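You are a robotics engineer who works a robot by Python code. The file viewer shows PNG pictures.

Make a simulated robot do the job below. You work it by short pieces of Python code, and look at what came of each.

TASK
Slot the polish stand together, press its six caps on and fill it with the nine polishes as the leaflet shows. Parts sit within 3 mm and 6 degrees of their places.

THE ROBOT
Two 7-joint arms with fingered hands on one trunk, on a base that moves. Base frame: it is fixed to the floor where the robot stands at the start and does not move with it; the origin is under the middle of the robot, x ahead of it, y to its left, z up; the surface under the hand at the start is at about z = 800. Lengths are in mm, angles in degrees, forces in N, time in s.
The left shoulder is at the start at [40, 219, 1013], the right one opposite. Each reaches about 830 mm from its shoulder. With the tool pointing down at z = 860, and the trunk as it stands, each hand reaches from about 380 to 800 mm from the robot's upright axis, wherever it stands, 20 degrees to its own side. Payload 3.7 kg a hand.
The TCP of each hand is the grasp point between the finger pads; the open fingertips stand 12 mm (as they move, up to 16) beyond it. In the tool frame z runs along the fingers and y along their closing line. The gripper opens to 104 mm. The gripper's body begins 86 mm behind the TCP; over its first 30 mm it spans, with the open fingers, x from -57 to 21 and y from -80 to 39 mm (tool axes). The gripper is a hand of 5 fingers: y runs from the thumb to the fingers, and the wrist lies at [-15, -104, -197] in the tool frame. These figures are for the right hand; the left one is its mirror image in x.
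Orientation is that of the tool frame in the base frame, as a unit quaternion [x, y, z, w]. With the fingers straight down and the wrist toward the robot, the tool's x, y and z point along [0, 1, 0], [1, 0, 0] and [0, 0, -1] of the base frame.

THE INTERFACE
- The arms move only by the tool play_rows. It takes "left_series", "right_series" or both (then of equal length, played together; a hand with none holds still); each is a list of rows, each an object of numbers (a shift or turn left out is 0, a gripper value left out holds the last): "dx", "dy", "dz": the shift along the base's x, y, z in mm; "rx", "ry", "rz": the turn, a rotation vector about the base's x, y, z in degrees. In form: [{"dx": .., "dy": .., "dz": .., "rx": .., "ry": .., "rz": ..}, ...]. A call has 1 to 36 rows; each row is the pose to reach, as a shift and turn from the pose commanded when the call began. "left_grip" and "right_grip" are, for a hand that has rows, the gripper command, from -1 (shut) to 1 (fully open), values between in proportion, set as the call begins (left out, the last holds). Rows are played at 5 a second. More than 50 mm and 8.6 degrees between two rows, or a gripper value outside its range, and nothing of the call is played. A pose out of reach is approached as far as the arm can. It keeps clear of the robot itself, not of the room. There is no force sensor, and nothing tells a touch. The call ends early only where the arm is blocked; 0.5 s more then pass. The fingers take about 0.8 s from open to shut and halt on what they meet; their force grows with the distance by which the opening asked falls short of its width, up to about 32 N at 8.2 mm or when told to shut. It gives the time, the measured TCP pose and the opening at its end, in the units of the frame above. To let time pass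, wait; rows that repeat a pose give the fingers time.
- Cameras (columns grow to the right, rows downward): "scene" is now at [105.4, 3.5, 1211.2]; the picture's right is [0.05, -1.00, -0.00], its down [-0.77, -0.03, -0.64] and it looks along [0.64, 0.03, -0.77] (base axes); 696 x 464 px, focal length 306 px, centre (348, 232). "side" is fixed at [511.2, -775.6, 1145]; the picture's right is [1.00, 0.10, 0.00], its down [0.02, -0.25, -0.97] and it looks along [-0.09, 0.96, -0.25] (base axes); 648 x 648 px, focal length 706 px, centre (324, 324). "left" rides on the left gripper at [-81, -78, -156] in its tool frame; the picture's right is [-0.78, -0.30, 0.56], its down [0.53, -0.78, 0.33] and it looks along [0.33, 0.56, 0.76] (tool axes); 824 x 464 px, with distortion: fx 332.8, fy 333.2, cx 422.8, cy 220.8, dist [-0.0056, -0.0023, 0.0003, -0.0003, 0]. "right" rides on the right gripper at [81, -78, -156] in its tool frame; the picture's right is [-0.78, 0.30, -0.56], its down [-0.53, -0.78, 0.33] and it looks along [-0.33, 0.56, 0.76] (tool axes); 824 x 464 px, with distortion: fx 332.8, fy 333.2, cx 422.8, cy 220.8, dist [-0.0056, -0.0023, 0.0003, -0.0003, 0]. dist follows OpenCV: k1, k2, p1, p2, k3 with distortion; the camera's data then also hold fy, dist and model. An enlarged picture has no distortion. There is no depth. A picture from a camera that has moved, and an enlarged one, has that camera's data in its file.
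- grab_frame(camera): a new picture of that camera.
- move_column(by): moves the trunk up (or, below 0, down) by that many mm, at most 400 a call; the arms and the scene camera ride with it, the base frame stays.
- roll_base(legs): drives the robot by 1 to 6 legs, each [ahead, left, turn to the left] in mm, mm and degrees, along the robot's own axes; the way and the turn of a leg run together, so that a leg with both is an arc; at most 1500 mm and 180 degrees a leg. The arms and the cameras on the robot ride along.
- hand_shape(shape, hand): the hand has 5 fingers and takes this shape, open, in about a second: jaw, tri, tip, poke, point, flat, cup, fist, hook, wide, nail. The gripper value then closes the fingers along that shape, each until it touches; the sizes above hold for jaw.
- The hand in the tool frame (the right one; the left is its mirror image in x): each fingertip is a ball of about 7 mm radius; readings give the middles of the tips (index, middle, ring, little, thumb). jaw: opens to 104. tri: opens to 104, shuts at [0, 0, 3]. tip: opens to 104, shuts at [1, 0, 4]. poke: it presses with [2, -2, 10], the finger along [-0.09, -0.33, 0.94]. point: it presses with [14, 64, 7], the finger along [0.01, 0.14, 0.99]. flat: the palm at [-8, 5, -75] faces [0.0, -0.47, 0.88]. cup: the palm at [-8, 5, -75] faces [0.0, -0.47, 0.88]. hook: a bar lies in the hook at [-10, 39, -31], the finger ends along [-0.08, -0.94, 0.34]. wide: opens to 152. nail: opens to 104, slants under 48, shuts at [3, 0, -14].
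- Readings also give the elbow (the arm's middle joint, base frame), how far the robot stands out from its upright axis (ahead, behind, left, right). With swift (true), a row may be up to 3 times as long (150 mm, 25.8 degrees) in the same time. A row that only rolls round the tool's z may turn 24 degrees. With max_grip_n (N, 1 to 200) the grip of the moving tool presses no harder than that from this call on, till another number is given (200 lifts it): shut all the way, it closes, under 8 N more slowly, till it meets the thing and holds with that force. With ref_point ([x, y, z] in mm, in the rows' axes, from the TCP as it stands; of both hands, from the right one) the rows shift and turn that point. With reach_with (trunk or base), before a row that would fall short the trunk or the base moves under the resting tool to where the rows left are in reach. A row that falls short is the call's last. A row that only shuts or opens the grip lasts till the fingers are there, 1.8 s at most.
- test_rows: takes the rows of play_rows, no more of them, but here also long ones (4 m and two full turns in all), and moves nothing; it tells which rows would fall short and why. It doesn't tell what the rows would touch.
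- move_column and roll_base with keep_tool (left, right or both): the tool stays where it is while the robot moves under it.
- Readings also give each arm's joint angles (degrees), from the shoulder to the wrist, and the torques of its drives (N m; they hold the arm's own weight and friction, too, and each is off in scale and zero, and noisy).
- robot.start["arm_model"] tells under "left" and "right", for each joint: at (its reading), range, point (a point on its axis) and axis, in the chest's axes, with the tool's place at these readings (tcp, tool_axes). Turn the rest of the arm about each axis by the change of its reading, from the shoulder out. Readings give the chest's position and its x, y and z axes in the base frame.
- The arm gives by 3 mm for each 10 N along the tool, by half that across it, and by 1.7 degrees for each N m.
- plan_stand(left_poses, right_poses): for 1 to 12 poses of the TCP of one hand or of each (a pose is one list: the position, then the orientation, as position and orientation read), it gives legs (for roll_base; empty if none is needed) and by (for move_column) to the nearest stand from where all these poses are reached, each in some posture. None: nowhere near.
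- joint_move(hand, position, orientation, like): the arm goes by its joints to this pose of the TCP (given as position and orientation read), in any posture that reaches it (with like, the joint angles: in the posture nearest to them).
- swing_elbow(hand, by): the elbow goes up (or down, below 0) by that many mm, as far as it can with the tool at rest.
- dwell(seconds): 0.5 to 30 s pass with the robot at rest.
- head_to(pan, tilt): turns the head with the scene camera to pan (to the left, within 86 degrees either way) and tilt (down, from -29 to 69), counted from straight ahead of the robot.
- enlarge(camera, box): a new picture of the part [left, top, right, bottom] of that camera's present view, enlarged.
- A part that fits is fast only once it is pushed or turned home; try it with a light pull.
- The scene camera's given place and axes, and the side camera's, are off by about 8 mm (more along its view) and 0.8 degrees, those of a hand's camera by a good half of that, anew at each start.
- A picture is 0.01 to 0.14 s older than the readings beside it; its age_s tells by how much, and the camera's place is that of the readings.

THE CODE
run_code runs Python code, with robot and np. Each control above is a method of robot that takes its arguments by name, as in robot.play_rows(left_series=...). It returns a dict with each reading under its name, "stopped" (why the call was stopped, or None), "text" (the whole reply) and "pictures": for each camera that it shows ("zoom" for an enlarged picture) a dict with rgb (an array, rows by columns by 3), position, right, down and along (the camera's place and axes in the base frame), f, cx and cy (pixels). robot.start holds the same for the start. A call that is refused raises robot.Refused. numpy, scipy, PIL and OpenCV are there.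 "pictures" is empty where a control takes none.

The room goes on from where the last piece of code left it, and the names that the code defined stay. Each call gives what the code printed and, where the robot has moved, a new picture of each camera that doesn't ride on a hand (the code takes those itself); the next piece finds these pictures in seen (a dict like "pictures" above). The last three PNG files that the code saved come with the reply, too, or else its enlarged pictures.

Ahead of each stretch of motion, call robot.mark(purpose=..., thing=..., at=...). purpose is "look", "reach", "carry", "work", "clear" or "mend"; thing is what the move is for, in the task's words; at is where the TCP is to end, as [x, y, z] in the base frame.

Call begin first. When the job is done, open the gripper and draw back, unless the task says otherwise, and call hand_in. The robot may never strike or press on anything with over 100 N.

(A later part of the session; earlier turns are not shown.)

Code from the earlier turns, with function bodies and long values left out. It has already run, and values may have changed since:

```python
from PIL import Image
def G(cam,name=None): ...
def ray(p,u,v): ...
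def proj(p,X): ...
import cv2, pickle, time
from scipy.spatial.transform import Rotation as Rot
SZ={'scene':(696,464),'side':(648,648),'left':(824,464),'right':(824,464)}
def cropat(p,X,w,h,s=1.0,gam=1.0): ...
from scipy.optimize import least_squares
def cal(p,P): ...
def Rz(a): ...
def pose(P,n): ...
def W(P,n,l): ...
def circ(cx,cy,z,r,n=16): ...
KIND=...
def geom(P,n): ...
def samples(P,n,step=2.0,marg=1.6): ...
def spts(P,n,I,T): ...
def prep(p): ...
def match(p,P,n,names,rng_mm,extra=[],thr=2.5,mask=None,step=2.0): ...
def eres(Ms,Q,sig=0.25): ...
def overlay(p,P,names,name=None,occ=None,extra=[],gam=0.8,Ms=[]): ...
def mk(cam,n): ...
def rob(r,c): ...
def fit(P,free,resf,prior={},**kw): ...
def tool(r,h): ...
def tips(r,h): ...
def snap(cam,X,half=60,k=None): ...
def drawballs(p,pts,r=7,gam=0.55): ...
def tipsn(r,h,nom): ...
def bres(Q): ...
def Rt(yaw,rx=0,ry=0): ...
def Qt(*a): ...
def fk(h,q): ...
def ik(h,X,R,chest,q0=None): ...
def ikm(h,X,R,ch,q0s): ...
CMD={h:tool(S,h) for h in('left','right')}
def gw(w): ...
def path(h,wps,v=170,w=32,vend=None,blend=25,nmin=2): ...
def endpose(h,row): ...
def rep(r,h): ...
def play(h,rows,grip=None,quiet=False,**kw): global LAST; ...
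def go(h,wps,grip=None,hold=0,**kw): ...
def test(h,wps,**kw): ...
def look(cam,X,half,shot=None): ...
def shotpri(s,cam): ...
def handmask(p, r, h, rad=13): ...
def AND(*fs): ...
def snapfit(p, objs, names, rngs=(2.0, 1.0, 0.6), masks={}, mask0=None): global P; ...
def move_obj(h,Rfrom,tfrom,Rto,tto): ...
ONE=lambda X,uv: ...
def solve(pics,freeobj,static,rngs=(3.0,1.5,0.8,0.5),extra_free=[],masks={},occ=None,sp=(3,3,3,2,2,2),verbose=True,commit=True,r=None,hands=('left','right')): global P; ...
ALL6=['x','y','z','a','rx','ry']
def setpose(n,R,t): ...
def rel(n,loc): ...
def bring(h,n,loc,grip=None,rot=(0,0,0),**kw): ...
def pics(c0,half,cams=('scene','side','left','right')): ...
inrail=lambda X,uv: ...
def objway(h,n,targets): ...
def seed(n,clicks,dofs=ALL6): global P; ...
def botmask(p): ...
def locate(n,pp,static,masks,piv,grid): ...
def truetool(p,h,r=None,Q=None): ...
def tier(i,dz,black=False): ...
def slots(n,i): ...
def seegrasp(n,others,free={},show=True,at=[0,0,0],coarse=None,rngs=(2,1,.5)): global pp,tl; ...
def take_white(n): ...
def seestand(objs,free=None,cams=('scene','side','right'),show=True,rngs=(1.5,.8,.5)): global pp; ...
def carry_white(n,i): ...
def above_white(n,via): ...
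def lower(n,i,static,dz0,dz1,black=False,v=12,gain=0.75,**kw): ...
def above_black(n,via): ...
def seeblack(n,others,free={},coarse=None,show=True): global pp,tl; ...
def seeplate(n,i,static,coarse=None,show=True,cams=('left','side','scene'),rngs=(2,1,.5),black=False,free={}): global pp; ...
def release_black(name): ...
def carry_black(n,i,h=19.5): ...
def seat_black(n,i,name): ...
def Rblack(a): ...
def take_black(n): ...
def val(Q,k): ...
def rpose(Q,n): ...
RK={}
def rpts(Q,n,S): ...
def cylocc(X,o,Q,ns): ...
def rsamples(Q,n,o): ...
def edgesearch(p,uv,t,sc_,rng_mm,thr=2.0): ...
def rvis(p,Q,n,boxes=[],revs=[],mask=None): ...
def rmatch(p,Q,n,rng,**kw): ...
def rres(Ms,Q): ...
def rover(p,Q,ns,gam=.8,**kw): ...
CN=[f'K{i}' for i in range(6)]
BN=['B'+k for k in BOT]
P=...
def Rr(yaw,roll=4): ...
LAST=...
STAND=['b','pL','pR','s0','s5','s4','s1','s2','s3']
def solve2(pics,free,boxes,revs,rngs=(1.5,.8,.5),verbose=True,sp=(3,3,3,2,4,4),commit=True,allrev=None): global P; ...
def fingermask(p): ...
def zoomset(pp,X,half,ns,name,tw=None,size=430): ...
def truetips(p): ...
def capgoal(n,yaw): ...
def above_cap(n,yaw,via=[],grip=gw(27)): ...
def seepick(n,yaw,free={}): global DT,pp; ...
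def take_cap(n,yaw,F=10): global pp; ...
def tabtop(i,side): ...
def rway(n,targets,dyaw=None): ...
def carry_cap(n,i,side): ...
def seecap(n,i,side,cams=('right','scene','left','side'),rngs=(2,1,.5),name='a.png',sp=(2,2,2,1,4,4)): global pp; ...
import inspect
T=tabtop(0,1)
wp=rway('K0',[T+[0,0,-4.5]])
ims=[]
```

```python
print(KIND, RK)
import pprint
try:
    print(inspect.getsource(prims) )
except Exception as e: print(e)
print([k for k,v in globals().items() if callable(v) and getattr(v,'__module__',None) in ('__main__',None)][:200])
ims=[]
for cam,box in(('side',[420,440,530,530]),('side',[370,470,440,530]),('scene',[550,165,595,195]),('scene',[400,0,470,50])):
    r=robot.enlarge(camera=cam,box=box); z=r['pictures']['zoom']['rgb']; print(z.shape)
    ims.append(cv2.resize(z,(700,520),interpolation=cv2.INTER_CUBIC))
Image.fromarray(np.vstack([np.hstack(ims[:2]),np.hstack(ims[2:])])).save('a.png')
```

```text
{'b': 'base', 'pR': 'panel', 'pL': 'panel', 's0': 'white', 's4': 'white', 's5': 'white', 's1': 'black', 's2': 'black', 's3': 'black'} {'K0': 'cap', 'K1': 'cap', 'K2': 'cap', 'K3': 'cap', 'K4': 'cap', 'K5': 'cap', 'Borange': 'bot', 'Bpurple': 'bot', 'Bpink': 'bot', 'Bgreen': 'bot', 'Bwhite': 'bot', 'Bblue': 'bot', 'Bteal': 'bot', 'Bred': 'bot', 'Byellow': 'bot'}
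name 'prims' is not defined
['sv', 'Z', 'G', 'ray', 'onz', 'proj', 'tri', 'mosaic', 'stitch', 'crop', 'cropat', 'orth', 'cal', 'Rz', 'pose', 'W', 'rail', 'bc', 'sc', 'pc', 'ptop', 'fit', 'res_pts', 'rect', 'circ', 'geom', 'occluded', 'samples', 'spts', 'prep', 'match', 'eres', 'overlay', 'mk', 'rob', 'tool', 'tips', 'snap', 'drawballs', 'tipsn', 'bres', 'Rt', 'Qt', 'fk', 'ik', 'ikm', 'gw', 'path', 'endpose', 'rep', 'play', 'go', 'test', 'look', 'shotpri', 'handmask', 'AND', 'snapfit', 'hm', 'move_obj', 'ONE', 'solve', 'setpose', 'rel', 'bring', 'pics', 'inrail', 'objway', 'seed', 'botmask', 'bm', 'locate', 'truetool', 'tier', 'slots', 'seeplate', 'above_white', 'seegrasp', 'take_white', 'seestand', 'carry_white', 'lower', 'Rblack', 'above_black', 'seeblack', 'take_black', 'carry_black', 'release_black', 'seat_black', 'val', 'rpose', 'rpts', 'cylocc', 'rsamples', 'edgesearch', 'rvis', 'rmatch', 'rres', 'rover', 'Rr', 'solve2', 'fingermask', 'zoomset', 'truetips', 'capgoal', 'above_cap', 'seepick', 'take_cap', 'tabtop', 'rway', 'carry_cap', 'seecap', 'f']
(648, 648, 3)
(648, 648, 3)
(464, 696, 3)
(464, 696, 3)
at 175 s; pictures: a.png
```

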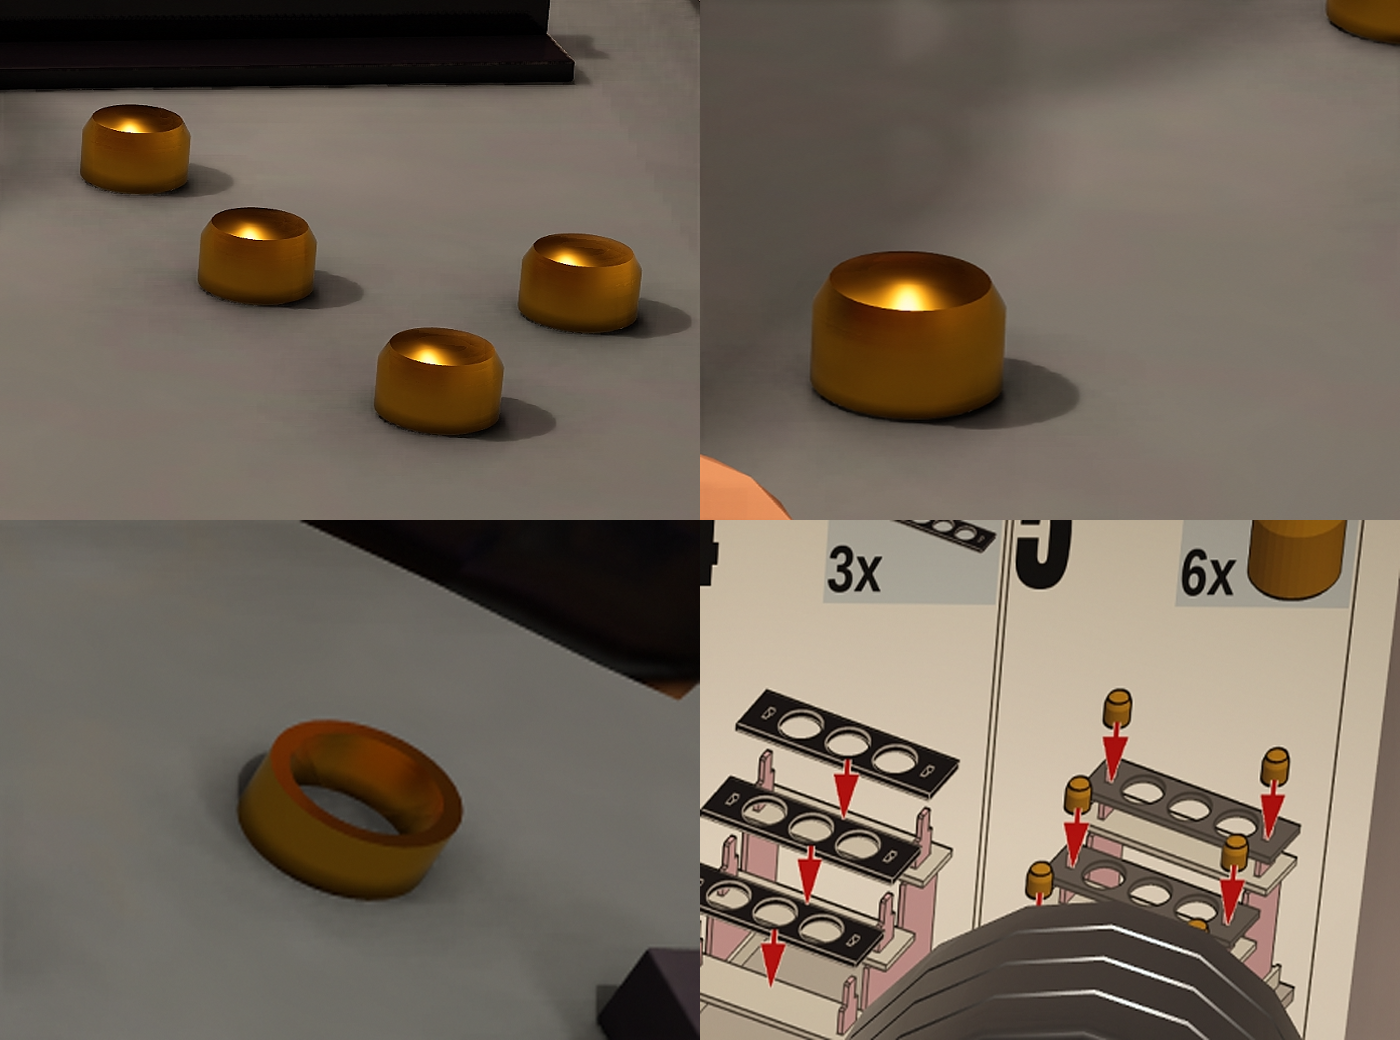

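```python
t=CMD['right'][1].copy()
go('right',[(t+[-0.3,-0.3,-3.0],None)],v=8,nmin=4,grip=-1,max_grip_n=14)
print(LAST['right_fingertips'],LAST['right_joint torques'])
d=seecap('K0',0,1,cams=('right','scene','side'),rngs=(2,1,.5))
```

```text
right t 175.8 pos [345.2  51.5 875.1] err [-0.3  0.7  6.2] rot [ 0.33 -0.03 -0.18] w 9.8 q [89.0, 25.0, -78.0, 101.0, 97.0, -61.0, -17.0] chest [-83.4, 0.0, 1009.6]  
[[9.4, 10.5, 3.7], [-9.6, 11.4, 2.7], [-25.1, -4.7, -66.0], [-37.1, -6.1, -70.9], [1.0, -11.7, 2.5]] [10.57, -0.13, 2.2, 0.02, -0.22, -0.28, -0.09]
fit {'K0x': (347.47, 0.18), 'K0y': (53.08, 0.3), 'K0z': (864.51, 0.14), 'K0rx': (1.26, 1.28), 'K0ry': (-3.03, 0.76)}
   [('right', 'st', 196, 0.08), ('scene', 'st', 514, 0.18), ('side', 'st', 379, 0.24), ('right', 'K0', 46, 0.05), ('scene', 'K0', 57, 0.05), ('side', 'K0', 51, 0.13)]
cap foot from tab top [ 0.36  1.55 -0.48] tilt 1.3 -3.0
at 176 s; pictures: scene, side, a.png
```

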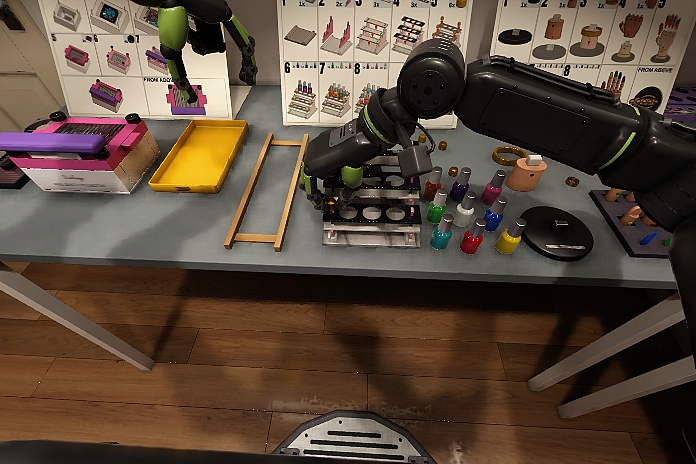

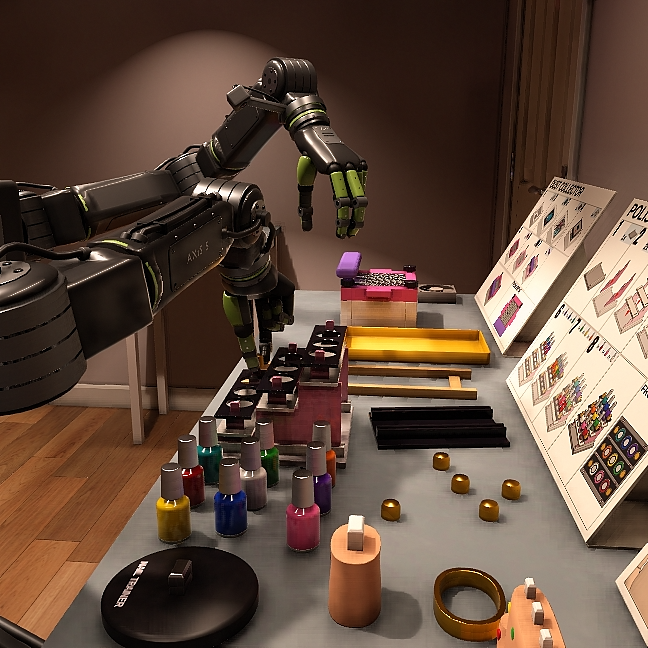

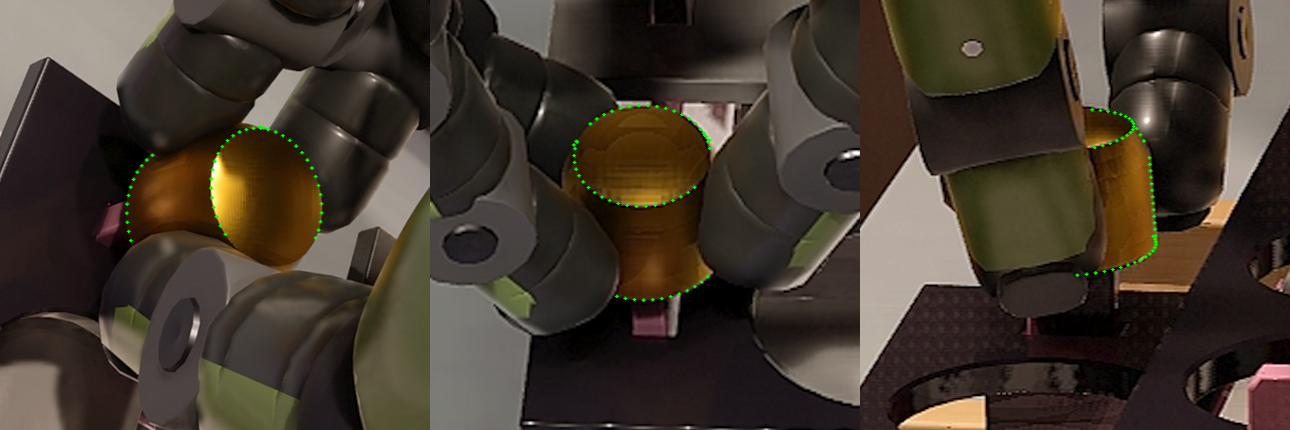

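```python
P_before=dict(P)
pp=pics(W(P,'b',[0,0,60]),115,('scene','side','right','left'))
Q=solve2(pp,{'b':['x','y','a'],'pL':ALL6,'pR':ALL6,'s1':ALL6,'s2':ALL6,'s3':ALL6,'s0':['x','y'],'s5':['x','y'],'s4':['x','y']},STAND,CN[1:]+BN,rngs=(2,1,.6),commit=False)
for n in STAND: print(n,[round(Q.get(n+s,0)-P.get(n+s,0),2) for s in ALL6])
print(ALL6)
print('tab top', W(Q,'pL',[-46,0,56]).round(2), 'cap', rpose(P,'K0')[1].round(2))
```

```text
fit {'bx': (392.94, 0.07), 'by': (-12.04, 0.08), 'ba': (0.46, 0.05), 'pLx': (393.14, 0.19), 'pLy': (52.67, 0.34), 'pLz': (809.89, 0.23), 'pLa': (0.58, 0.21), 'pLrx': (0.2, 0.34), 'pLry': (-0.08, 0.16), 'pRx': (393.88, 0.2), 'pRy': (-74.98, 0.97), 'pRz': (809.4, 0.28), 'pRa': (-0.21, 0.51), 'pRrx': (0.18, 0.71), 'pRry': (0.16, 0.16), 's1x': (347.66, 0.06), 's1y': (-11.49, 0.11), 's1z': (855.21, 0.08), 's1a': (0.45, 0.07), 's1rx': (-0.13, 0.08), 's1ry': (0.4, 0.22), 's2x': (393.47, 0.07), 's2y': (-9.37, 0.14), 's2z': (885.22, 0.08), 's2a': (-0.02, 0.08), 's2rx': (-0.02, 0.08), 's2ry': (0.2, 0.24), 's3x': (439.8, 0.05), 's3y': (-7.9, 0.14), 's3z': (915.28, 0.08), 's3a': (0.28, 0.06), 's3rx': (0.05, 0.07), 's3ry': (0.04, 0.25), 's0x': (347.75, 0.08), 's0y': (-12.14, 0.16), 's5x': (393.28, 0.09), 's5y': (-10.23, 0.18), 's4x': (439.06, 0.06), 's4y': (-9.62, 0.19)}
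   [('scene', 'b', 158, 0.12), ('scene', 'pL', 19, 0.21), ('scene', 'pR', 45, 0.48), ('scene', 's1', 187, 0.15), ('scene', 's2', 121, 0.15), ('scene', 's3', 26, 0.19), ('scene', 's0', 100, 0.14), ('scene', 's5', 78, 0.13), ('scene', 's4', 28, 0.28), ('side', 'b', 163, 0.15), ('side', 'pL', 72, 0.17), ('side', 'pR', 128, 0.15), ('side', 's1', 144, 0.07), ('side', 's2', 165, 0.07), ('side', 's3', 207, 0.03), ('side', 's0', 47, 0.19), ('side', 's5', 57, 0.12), ('side', 's4', 127, 0.07), ('right', 'b', 72, 0.13), ('right', 'pL', 10, 0.17), ('right', 's1', 119, 0.06), ('right', 's2', 45, 0.14), ('right', 's3', 31, 0.11), ('right', 's0', 65, 0.06), ('right', 's5', 33, 0.1), ('right', 's4', 19, 0.33), ('left', 'b', 179, 0.14), ('left', 'pL', 27, 0.3), ('left', 's3', 136, 0.1), ('left', 's0', 31, 0.09), ('left', 's4', 34, 0.1), ('scene', 'st', 532, 0.09), ('side', 'st', 1152, 0.16), ('left', 'st', 157, 0.08)]
b [-0.05, -0.04, 0, -0.0, 0, 0]
pL [-0.03, 0.99, 0.84, 0.28, 0.3, -0.0]
pR [-0.21, 1.13, 0.45, -0.67, 0.08, 0.14]
s0 [0.1, 0.73, 0.0, 0.0, 0.0, 0.0]
s5 [0.04, 1.74, 0.0, 0.0, 0.0, 0.0]
s4 [-0.04, 2.42, 0.0, 0.0, 0.0, 0.0]
s1 [-0.04, 1.53, 0.07, -0.02, -0.27, 0.63]
s2 [-0.17, 2.54, 0.16, -0.11, -0.2, 0.17]
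s3 [-0.23, 3.53, 0.26, -0.03, 0.04, 0.05]
['x', 'y', 'z', 'a', 'rx', 'ry']
tab top [347.07  52.01 865.83] cap [347.47  53.08 864.51]
at 176 s; pictures: 2021_zoom.png, 2022_zoom.png, 2023_zoom.png
```

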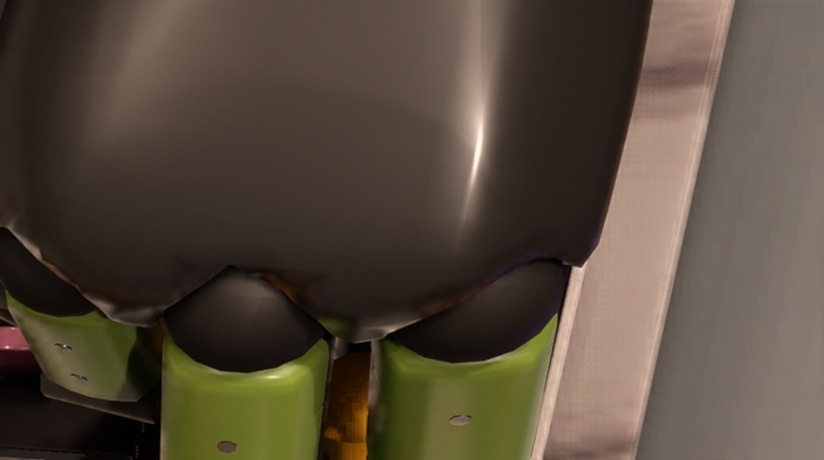

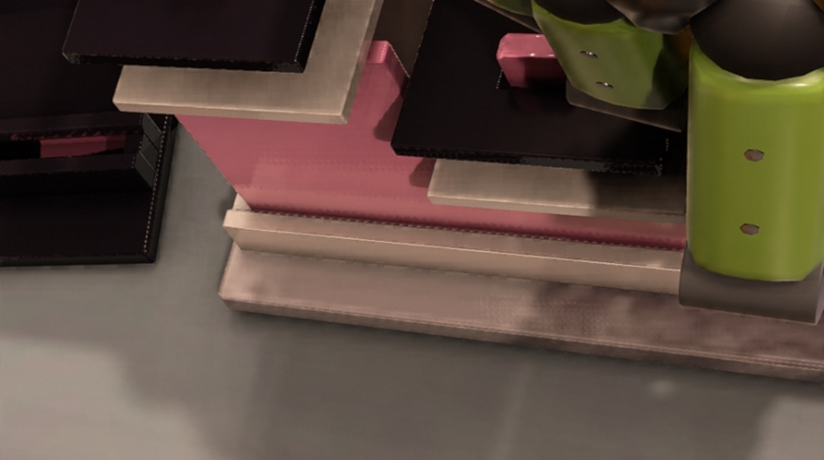

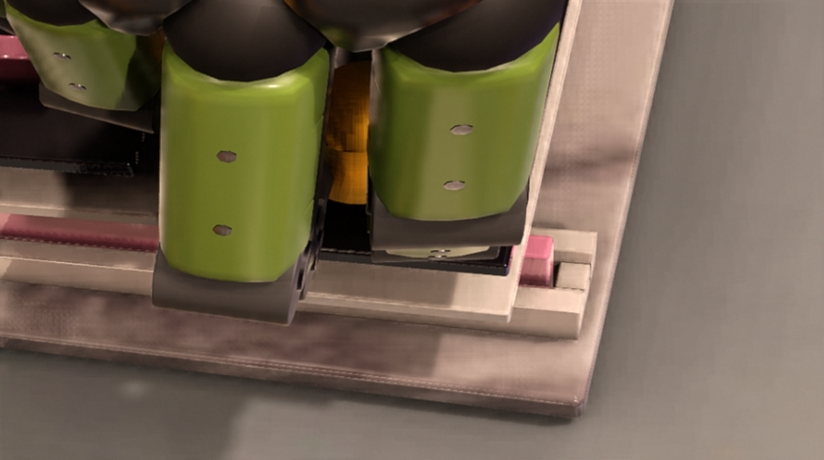

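```python
print([j['range'] for j in robot.start['arm_model']['right']['joints']] if 'joints' in robot.start['arm_model']['right'] else robot.start['arm_model']['right'])
q0=np.array(LAST['right_joint angles']); ch=[-83,0,1012]
Rc=CMD['right'][0]
def rv_(*a): return Rot.from_rotvec(np.radians(a)).as_matrix()
for X in ([350,-20,970],[350,-40,1020],[380,-80,1000]):
  for nm,R in (('x-35',rv_(-35,0,0)@Rc),('x-45',rv_(-45,0,0)@Rc),('y+45',rv_(0,45,0)@Rc),('y+60',rv_(0,60,0)@Rc),('z-45,x-40',rv_(-40,0,0)@Rz(-45)@Rc),('z-20,x-40',rv_(-40,0,0)@Rz(-20)@Rc)):
    b=ikm('right',X,R,ch,[q0]); 
    vs=[np.degrees(np.arcsin(R[:,2]@((np.array(c)-X)/np.linalg.norm(np.array(c)-X)))) for c in([511,-776,1145],[20,5,1205])]
    print(X,nm,round(b[0],1),np.round(b[1]),'view',np.round(vs))
```

```text
{'at': [96.45, 49.9, -46.97, 119.48, -98.66, 115.15, -119.7], 'range': [[-66.0, 170.0], [-23.0, 147.0], [-147.0, 147.0], [2.0, 144.0], [-164.0, 164.0], [-115.0, 115.0], [-172.0, 172.0]], 'point': [[38.4, -150.4, 0.7], [38.4, -218.9, 0.7], [99.3, -291.7, 7.7], [250.9, -452.1, 38.9], [276.2, -387.1, 104.5], [296.3, -230.5, 225.8], [329.5, -230.5, 182.0]], 'axis': [[0.0, -1.0, 0.0002], [0.1139, -0.0002, -0.9935], [0.64, -0.7649, 0.0736], [-0.6018, -0.4394, 0.6669], [0.101, 0.7865, 0.6093], [-0.6926, 0.4952, -0.5245], [0.6036, -0.0002, -0.7973]], 'slides': [False, False, False, False, False, False, False], 'tcp': [401.2, -215.6, 28.8], 'tool_axes': [[-0.0001, 1.0, -0.0003], [1.0, 0.0001, 0.0023], [0.0023, -0.0003, -1.0]]}
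[350, -20, 970] x-35 24.6 [117.  13. -93.  83. 114. -90. -23.] view [ 20. -36.]
[350, -20, 970] x-45 19.8 [120.   6. -99.  78. 115. -95. -24.] view [ 30. -33.]
[350, -20, 970] y+45 15.6 [ 88.  18. -66.  61. 132. -99. -20.] view [-20.   5.]
[350, -20, 970] y+60 7.6 [  85.   13.  -63.   50.  136. -107.  -15.] view [-20.  20.]
[350, -20, 970] z-45,x-40 25.7 [ 127.    8. -102.   96.   95.  -89.   27.] view [ 29. -33.]
[350, -20, 970] z-20,x-40 26.1 [122.  11. -97.  89. 105. -89.  -1.] view [ 27. -34.]
[350, -40, 1020] x-35 20.1 [122.  14. -93.  79. 118. -95. -27.] view [ 23. -33.]
[350, -40, 1020] x-45 15.6 [125.   8. -99.  75. 119. -99. -28.] view [ 33. -31.]
[350, -40, 1020] y+45 11.0 [  94.   19.  -65.   58.  135. -104.  -18.] view [-18.  11.]
[350, -40, 1020] y+60 3.5 [  90.   14.  -62.   47.  139. -111.  -11.] view [-18.  26.]
[350, -40, 1020] z-45,x-40 23.1 [ 132.   11. -100.   94.   99.  -92.   20.] view [ 32. -31.]
[350, -40, 1020] z-20,x-40 22.4 [127.  13. -97.  86. 109. -93.  -6.] view [ 30. -32.]
[380, -80, 1000] x-35 20.8 [120.  19. -95.  78. 116. -94. -33.] view [ 21. -36.]
[380, -80, 1000] x-45 16.9 [ 123.   13. -101.   75.  116.  -98.  -33.] view [ 31. -34.]
[380, -80, 1000] y+45 5.5 [  95.   19.  -69.   48.  135. -110.  -27.] view [-18.  11.]
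[380, -80, 1000] y+60 -9.4 [ 100.   13.  -98.   33.  164. -115.  -31.] view [-18.  25.]
[380, -80, 1000] z-45,x-40 24.8 [ 128.   17. -102.   96.   94.  -90.   17.] view [ 30. -35.]
[380, -80, 1000] z-20,x-40 23.8 [124.  18. -98.  87. 106. -91. -11.] view [ 28. -36.]
at 176 s; pictures: none, as the robot has not moved
```

```python
Rc,tc=CMD['right']; Rk0=Rc.copy(); Rk,tk=rpose(P,'K0'); capin=(Rc.T@(tk-(tc+[0,0,6.0])))
robot.mark(purpose='look',thing='socket of the gold cap',at=[350,-20,975])
go('right',[(tc+[0,0,9],None),(tc+[0,-3,45],None),([350,-20,975],rv_(-45,0,0)@Rc)],v=110,w=36,blend=15,grip=-1,max_grip_n=10)
X=CMD['right'][1]+CMD['right'][0]@capin
p=look('side',X,30); c=cropat(p,X,22,40) if 0 else None
q=cal(p,P); u,v=proj(q,X); 
r=robot.enlarge(camera='side',box=[float(u0) for u0 in (np.array(proj(cal(dict(G('side'),cam='side'),P),X))[[0,1,0,1]]+[-30,-30,30,30])])
z=r['pictures']['zoom']['rgb']; Image.fromarray(np.hstack([z,(255*(z/255.)**0.45).astype(np.uint8)])).save('a.png')
```

```text
right t 178.3 pos [350.1 -19.  975.4] err [0.1 1.  0.4] rot [-0.05  0.1   0.18] w 10.0 q [112.0, 6.0, -87.0, 78.0, 106.0, -104.0, -21.0] chest [-81.8, 2.9, 1013.8]
at 178 s; pictures: scene, side, a.png
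```

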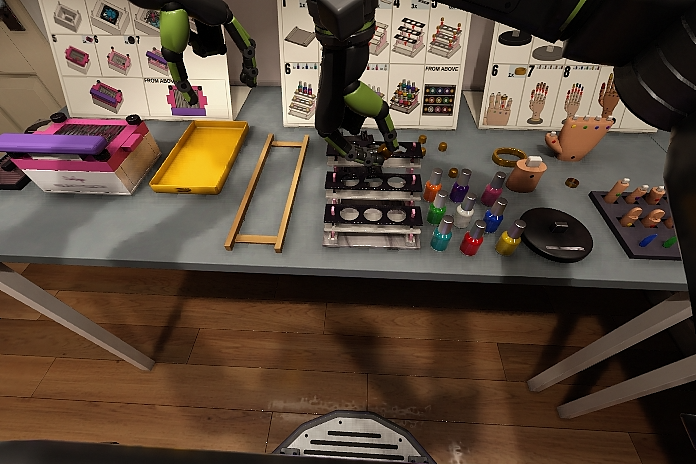

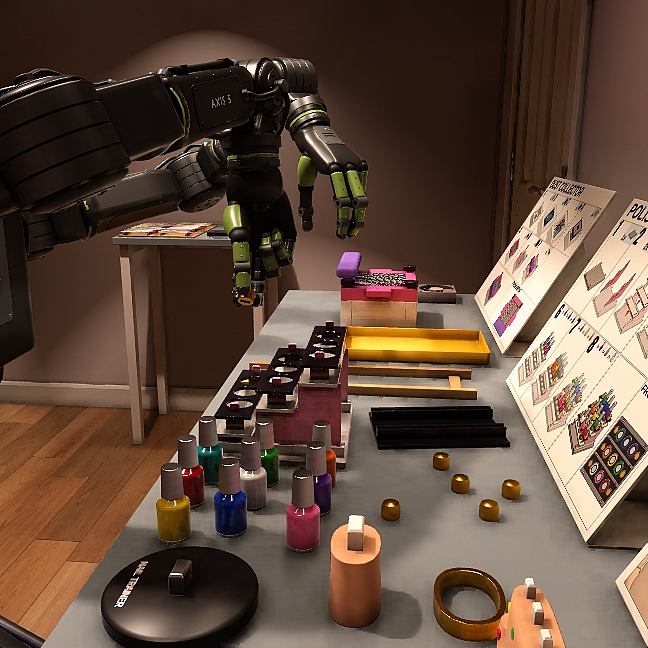

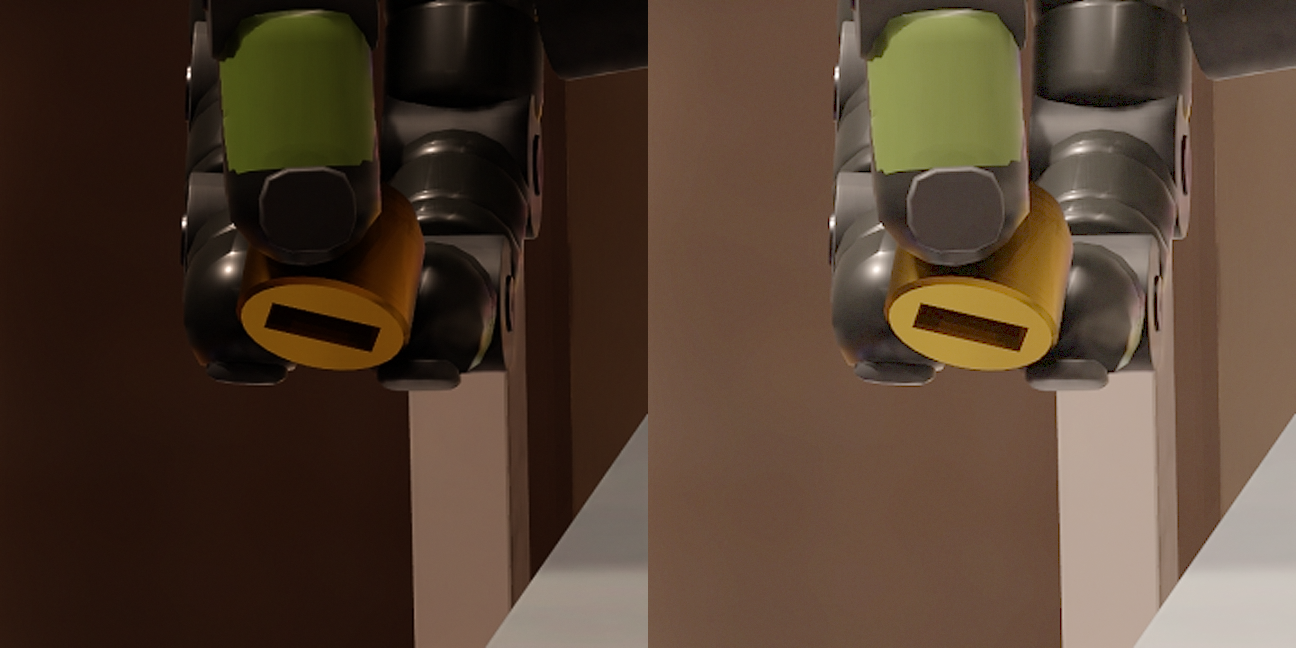

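```python
zs=dict(r['pictures']['zoom'],cam='side')
Image.fromarray(cv2.resize((255*(zs['rgb'][250:400,220:440]/255.)**0.55).astype(np.uint8),None,fx=6,fy=6,interpolation=cv2.INTER_CUBIC)).save('a.png')
```

```text
at 178 s; pictures: a.png
```

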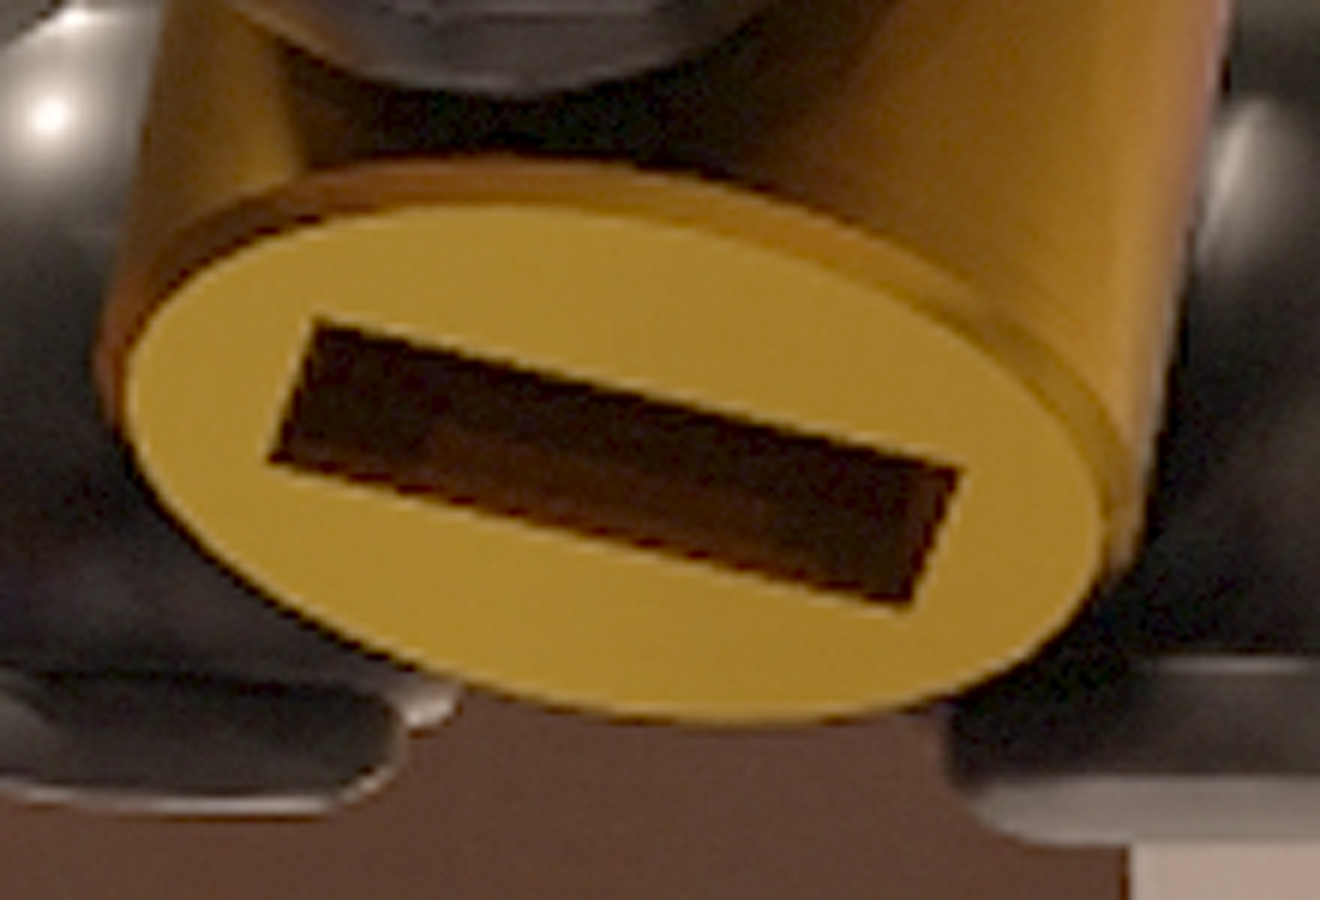

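```python
def slotfit(zs,X0,R0_,show='a.png'):
    """zs: zoom picture of the underside; X0 foot, R0_ nominal cap frame. returns cap frame with x along the slot"""
    q=cal(zs,P); rgb=zs['rgb'].astype(float); up=4
    im=cv2.resize(rgb,None,fx=up,fy=up,interpolation=cv2.INTER_CUBIC); im=cv2.GaussianBlur(im,(0,0),2)
    return q,im
q=cal(zs,P); Rc,tc=CMD['right']
cor=np.array([[316,315],[968,468],[908,612],[266,458]])/6+[220,250]
rim=np.array([[124,395],[160,310],[250,243],[400,205],[520,201],[660,222],[800,262],[950,332],[1060,430],[1104,530],[1075,610],[960,690],[850,716],[720,723],[560,706],[400,660],[270,590],[170,500]])/6+[220,250]
Rn=Rc@Rk0.T; Xn=tc+Rc@capin
def mdl(x):
    R=Rn@Rot.from_rotvec(np.radians([x[0],x[1],0])).as_matrix()@Rz(x[2]); t=Xn+x[3:6]
    def loc(uv):
        out=[]
        for u,v in uv:
            o,d=ray(q,u,v); s=((t-o)@R[:,2])/(d@R[:,2]); out.append(R.T@(o+s*d-t))
        return np.array(out)
    return R,t,loc
def rs(x):
    R,t,loc=mdl(x); c=loc(cor); L,Wd,r_=x[6:9]
    e=c[:,:2]-np.array([[-1,-1],[1,-1],[1,1],[-1,1]])*[L/2,Wd/2]
    return np.concatenate([e.ravel()/0.08,(np.linalg.norm(loc(rim)[:,:2],axis=1)-r_)/0.08,x[3:6]/3,x[:2]/6])
s=least_squares(rs,[0,0,0,0,0,0,11,5,8.5]); print(s.x.round(2),np.sqrt(np.diag(np.linalg.inv(s.jac.T@s.jac))).round(2),np.abs(s.fun).max())
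R,t,loc=mdl(s.x); print(loc(cor).round(2))
print(np.degrees(np.arctan2(Rk0[1,1],Rk0[0,1])))
# stand again
pp=pics(W(P,'b',[0,0,60]),115,('scene','side','right','left'))
Q=solve2(pp,{'b':['x','y','a'],'pL':ALL6,'pR':ALL6,'s1':ALL6,'s2':ALL6,'s3':ALL6,'s0':['x','y'],'s5':['x','y'],'s4':['x','y']},STAND,CN[1:]+BN,rngs=(2,1,.6),commit=False,verbose=False)
for n in STAND: print(n,[round(Q.get(n+s,0)-P.get(n+s,0),2) for s in ALL6])
print('tab top', W(Q,'pL',[-46,0,56]).round(2))
```

```text
[ 0.21  2.37 19.53 -0.16 -0.23 -0.29 11.33  5.16  8.4 ] [0.21 0.2  0.46 0.61 2.86 0.67 0.09 0.09 0.05] 1.375270384439431
[[-5.66 -2.6  -0.  ]
 [ 5.72 -2.68 -0.  ]
 [ 5.63  2.54  0.  ]
 [-5.65  2.5  -0.  ]]
90.42084599777176
b [-0.18, 0.03, 0, 0.01, 0, 0]
pL [-0.08, 0.09, 0.16, 0.11, -0.07, 0.04]
pR [-0.05, 0.04, 0.21, -0.01, -0.08, -0.09]
s0 [0.02, 0.1, 0.0, 0.0, 0.0, 0.0]
s5 [0.06, 0.09, 0.0, 0.0, 0.0, 0.0]
s4 [0.01, 0.09, 0.0, 0.0, 0.0, 0.0]
s1 [-0.03, 0.21, 0.01, -0.03, -0.19, 0.38]
s2 [-0.11, 0.17, 0.16, -0.08, -0.21, 0.19]
s3 [-0.18, 0.22, 0.27, -0.03, -0.02, 0.15]
tab top [347.06  51.6  865.18]
at 178 s; pictures: 2064_zoom.png, 2065_zoom.png, 2066_zoom.png
```

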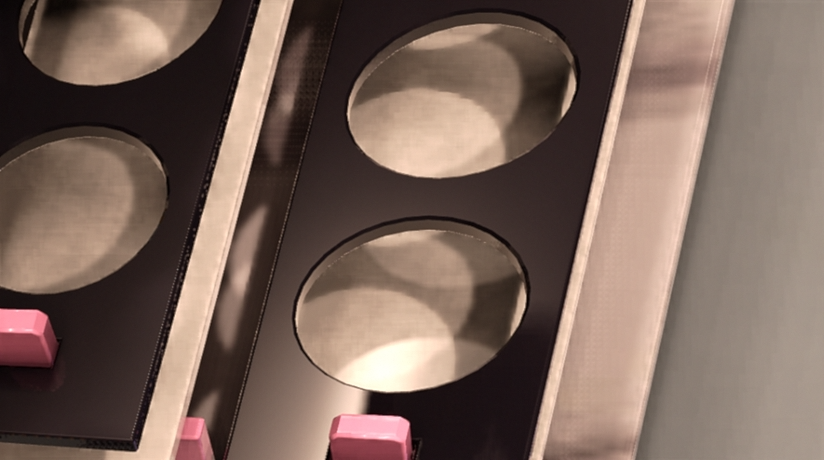

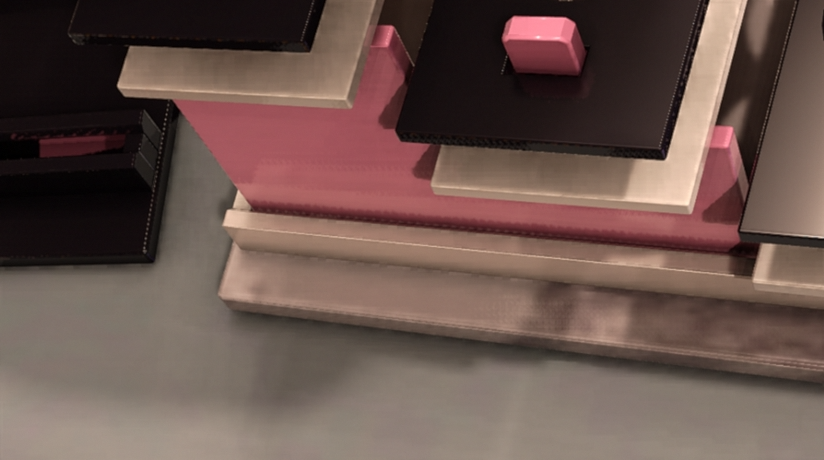

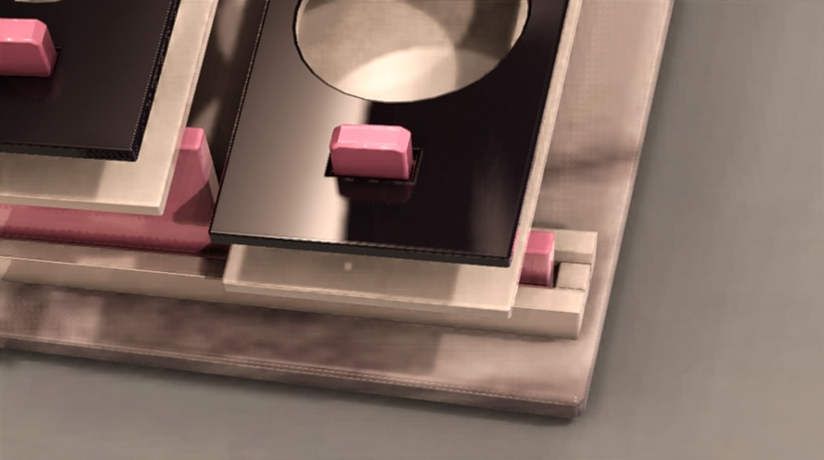

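```python
Rcap,tcap=R.copy(),t.copy()
def zoomat(cam,X,half):
    g=G(cam); g['cam']=cam; q=cal(g,P); 
    if 'dist' in g and 0: pass
    u,v=proj(q,X); h=half*q['f']/((np.array(X)-q['position'])@q['along']); W_,H_=SZ[cam]; a=W_/H_
    z=robot.enlarge(camera=cam,box=[float(u-h*a),float(v-h),float(u+h*a),float(v+h)])['pictures']['zoom']; z=dict(z,cam=cam); return z
def rectify(z,R,t,half=9,n=500,Q=None):
    q=cal(z,Q or P); g=np.linspace(-half,half,n); A,B=np.meshgrid(g,-g); X=np.stack([A,B,0*A],-1)@R.T+t; uv=(proj(q,X)-0.5).astype(np.float32)
    return cv2.remap(z['rgb'],uv[...,0],uv[...,1],cv2.INTER_CUBIC)
def hp(im,s1=3,s2=25,k=900):
    g=np.log(im.astype(float)[...,:2].sum(-1)+20); d=cv2.GaussianBlur(g,(0,0),s1)-cv2.GaussianBlur(g,(0,0),s2)
    return np.repeat(np.clip(128+k*d,0,255).astype(np.uint8)[...,None],3,-1)
z=zoomat('right',tcap+Rcap@[0,0,10],14)
Image.fromarray(cv2.resize(np.vstack([(255*(z['rgb']/255.)**0.6).astype(np.uint8),hp(z['rgb'],1.5,12)]),None,fx=1.4,fy=1.4,interpolation=cv2.INTER_CUBIC)).save('a.png')
ims=[]
for n in CN[1:]:
    X=np.array([P[n+'x'],P[n+'y'],814]); z=zoomat('side',X-[0,0,6],13); ims.append(np.vstack([cv2.resize(im_,(320,320)) for im_ in ((255*(z['rgb']/255.)**0.6).astype(np.uint8),hp(z['rgb'],3,20))]))
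Image.fromarray(np.hstack(ims)).save('b.png')
```

```text
at 178 s; pictures: a.png, b.png
```

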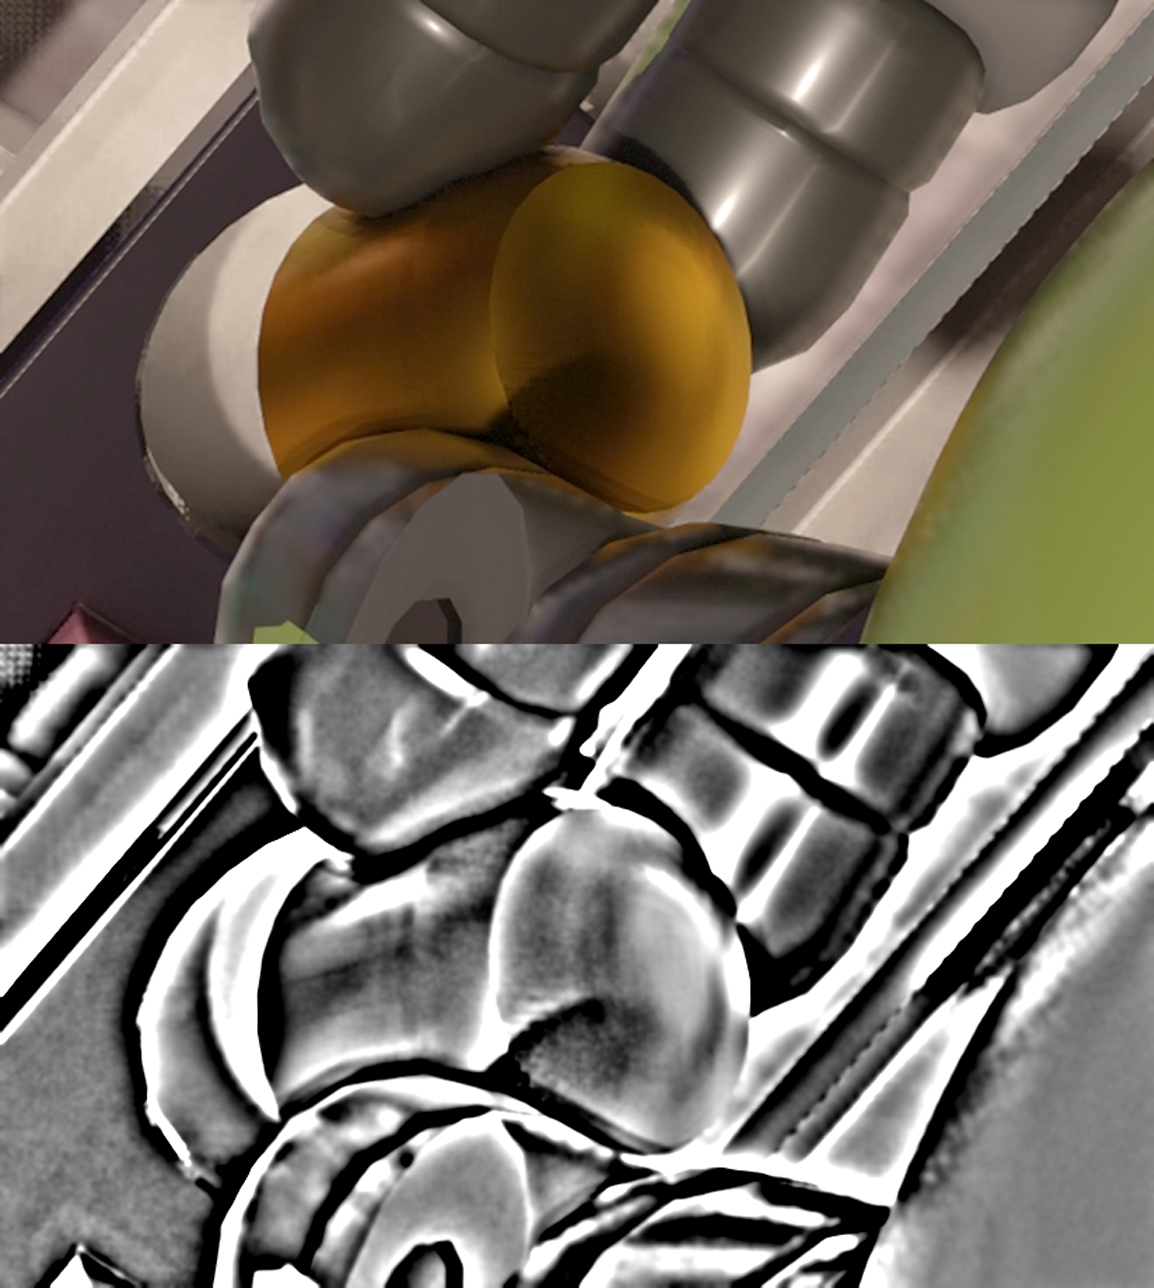

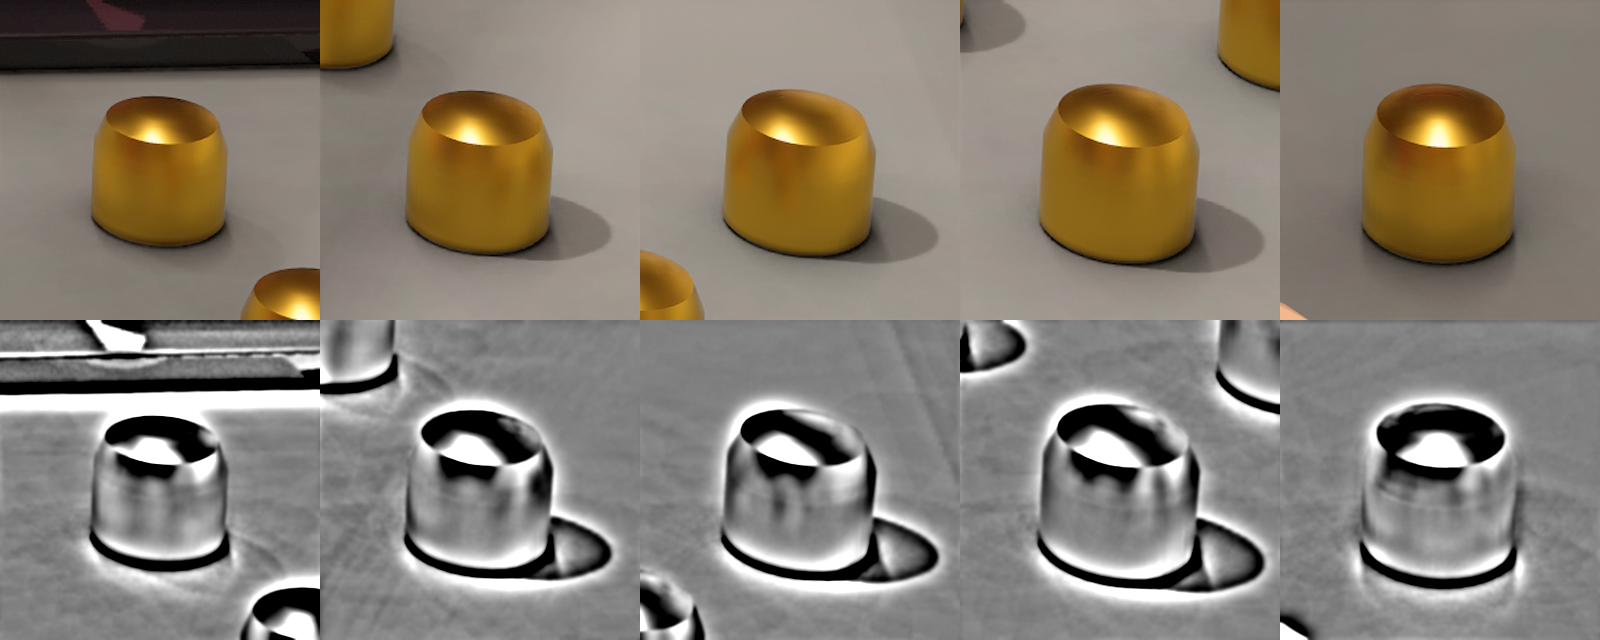

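```python
def setround(n,R,t):
    z=R[:,2]; ax=np.cross([0,0,1],z); a=np.degrees(np.arctan2(np.linalg.norm(ax),z[2])); ax=ax/(np.linalg.norm(ax)+1e-12)*a
    P.update({n+'x':t[0],n+'y':t[1],n+'z':t[2],n+'rx':ax[0],n+'ry':ax[1]})
setround('K0',Rcap,tcap); print(P['K0rx'],P['K0ry'],tcap)
pp=[look('right',tcap+[0,0,-20],75),look('side',tcap,40),look('scene',tcap,60)]
solve2(pp,{'K0':['x','y','z','rx','ry']},STAND,[],rngs=(2,1,.5),sp=(2,2,2,1,3,3))
zoomset(pp,tcap,24,['K0'],'a.png')
def handballs(tp_=None):
    tp_=np.array(LAST['right_fingertips'] if tp_ is None else tp_,float); pts=[]
    for j,sg in((0,1),(1,1),(4,-1)):
        a=tp_[j]; w=abs(a[1]); lean=np.radians(np.clip(36-0.72*w,-15,32))
        b=a+19*np.array([0,sg*np.sin(lean),-np.cos(lean)]); c=b+26*np.array([0,sg*np.sin(lean*0.6),-np.cos(lean*.6)]); r0=8.2 if j==4 else 7.4
        pts+=[[*(a+(b-a)*u),r0+1.5*u] for u in np.linspace(0,1,6)]+[[*(b+(c-b)*u),r0+2] for u in np.linspace(0,1,6)]
    pts+=[[5,-38,z,19] for z in(-55,-70,-85)]+[[x,y,-41,10] for x in(-34,-50) for y in(-8,5,18)]
    return np.array(pts)
def clear(R,t,tp_=None,skip=(),rounds=None,top=3):
    hb=handballs(tp_); X=hb[:,:3]@R.T+t; out=[]
    for n in STAND:
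        if n in skip: continue
        Rn,tn=pose(P,n); L=(X-tn)@Rn; B=geom(P,n)[1]
        d=np.maximum(np.maximum(B[None,:,0::2]-L[:,None],L[:,None]-B[None,:,1::2]),0); d=np.linalg.norm(d,axis=-1).min(1)-hb[:,3]
        out.append((round(float(d.min()),1),n,int(d.argmin())))
    for n in (CN+BN if rounds is None else rounds):
        if n in skip: continue
        c=rpose(P,n)[1]; rr=np.linalg.norm(X[:,:2]-c[:2],axis=1); h=X[:,2]-c[2]
        d=np.min([np.hypot(np.maximum(rr-r_,0),np.maximum(np.maximum(h-z1,z0-h),0)) for r_,z0,z1 in([(9,0,14)] if n in CN else [(14.3,0,38),(9.8,38,67)])],0)-hb[:,3]
        out.append((round(float(d.min()),1),n,int(d.argmin())))
    return sorted(out)[:top]
Rc,tc=CMD['right']; Rk,tk=rpose(P,'K0')
xs=Rcap[:,0]-Rk[:,2]*(Rcap[:,0]@Rk[:,2]); xs/=np.linalg.norm(xs); Rfull=np.stack([xs,np.cross(Rk[:,2],xs),Rk[:,2]],1)
print('diff of tilt',np.degrees(Rot.from_matrix(Rfull@Rcap.T).as_rotvec()).round(1))
HR=Rc.T@Rcap; HP=Rc.T@(tk-tc); print(HP)
Rg=Rz(0.4)@HR.T
print('yaw',np.degrees(np.arctan2(Rg[1,1],Rg[0,1])),'tool z',Rg[:,2])
for dz in(0,-6,-10): print(dz,clear(Rg,T+[0,0,dz]-Rg@HP,skip=['K0'],top=4))
```

```text
-44.759221470196124 2.6243892391221566 [351.84 -25.92 965.72]
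fit {'K0x': (352.09, 0.12), 'K0y': (-26.24, 0.2), 'K0z': (966.23, 0.15), 'K0rx': (-44.39, 0.95), 'K0ry': (2.1, 0.71)}
   [('right', 'st', 589, 0.08), ('side', 'st', 29, 0.07), ('scene', 'st', 501, 0.13), ('right', 'K0', 48, 0.02), ('side', 'K0', 89, 0.1), ('scene', 'K0', 58, 0.08)]
diff of tilt [ 0.4 -0.3  0.3]
[-1.16  1.3  10.82]
yaw 71.38585581676247 tool z [ 0.13 -0.   -0.99]
0 [(4.4, 'pL', 12), (6.8, 's2', 18), (8.8, 's1', 24), (9.4, 's5', 12)]
-6 [(1.3, 'pL', 12), (2.8, 's1', 24), (6.0, 's2', 18), (7.5, 's5', 12)]
-10 [(-1.2, 's1', 24), (1.0, 'pL', 12), (6.0, 's2', 18), (7.0, 's5', 13)]
at 178 s; pictures: a.png
```

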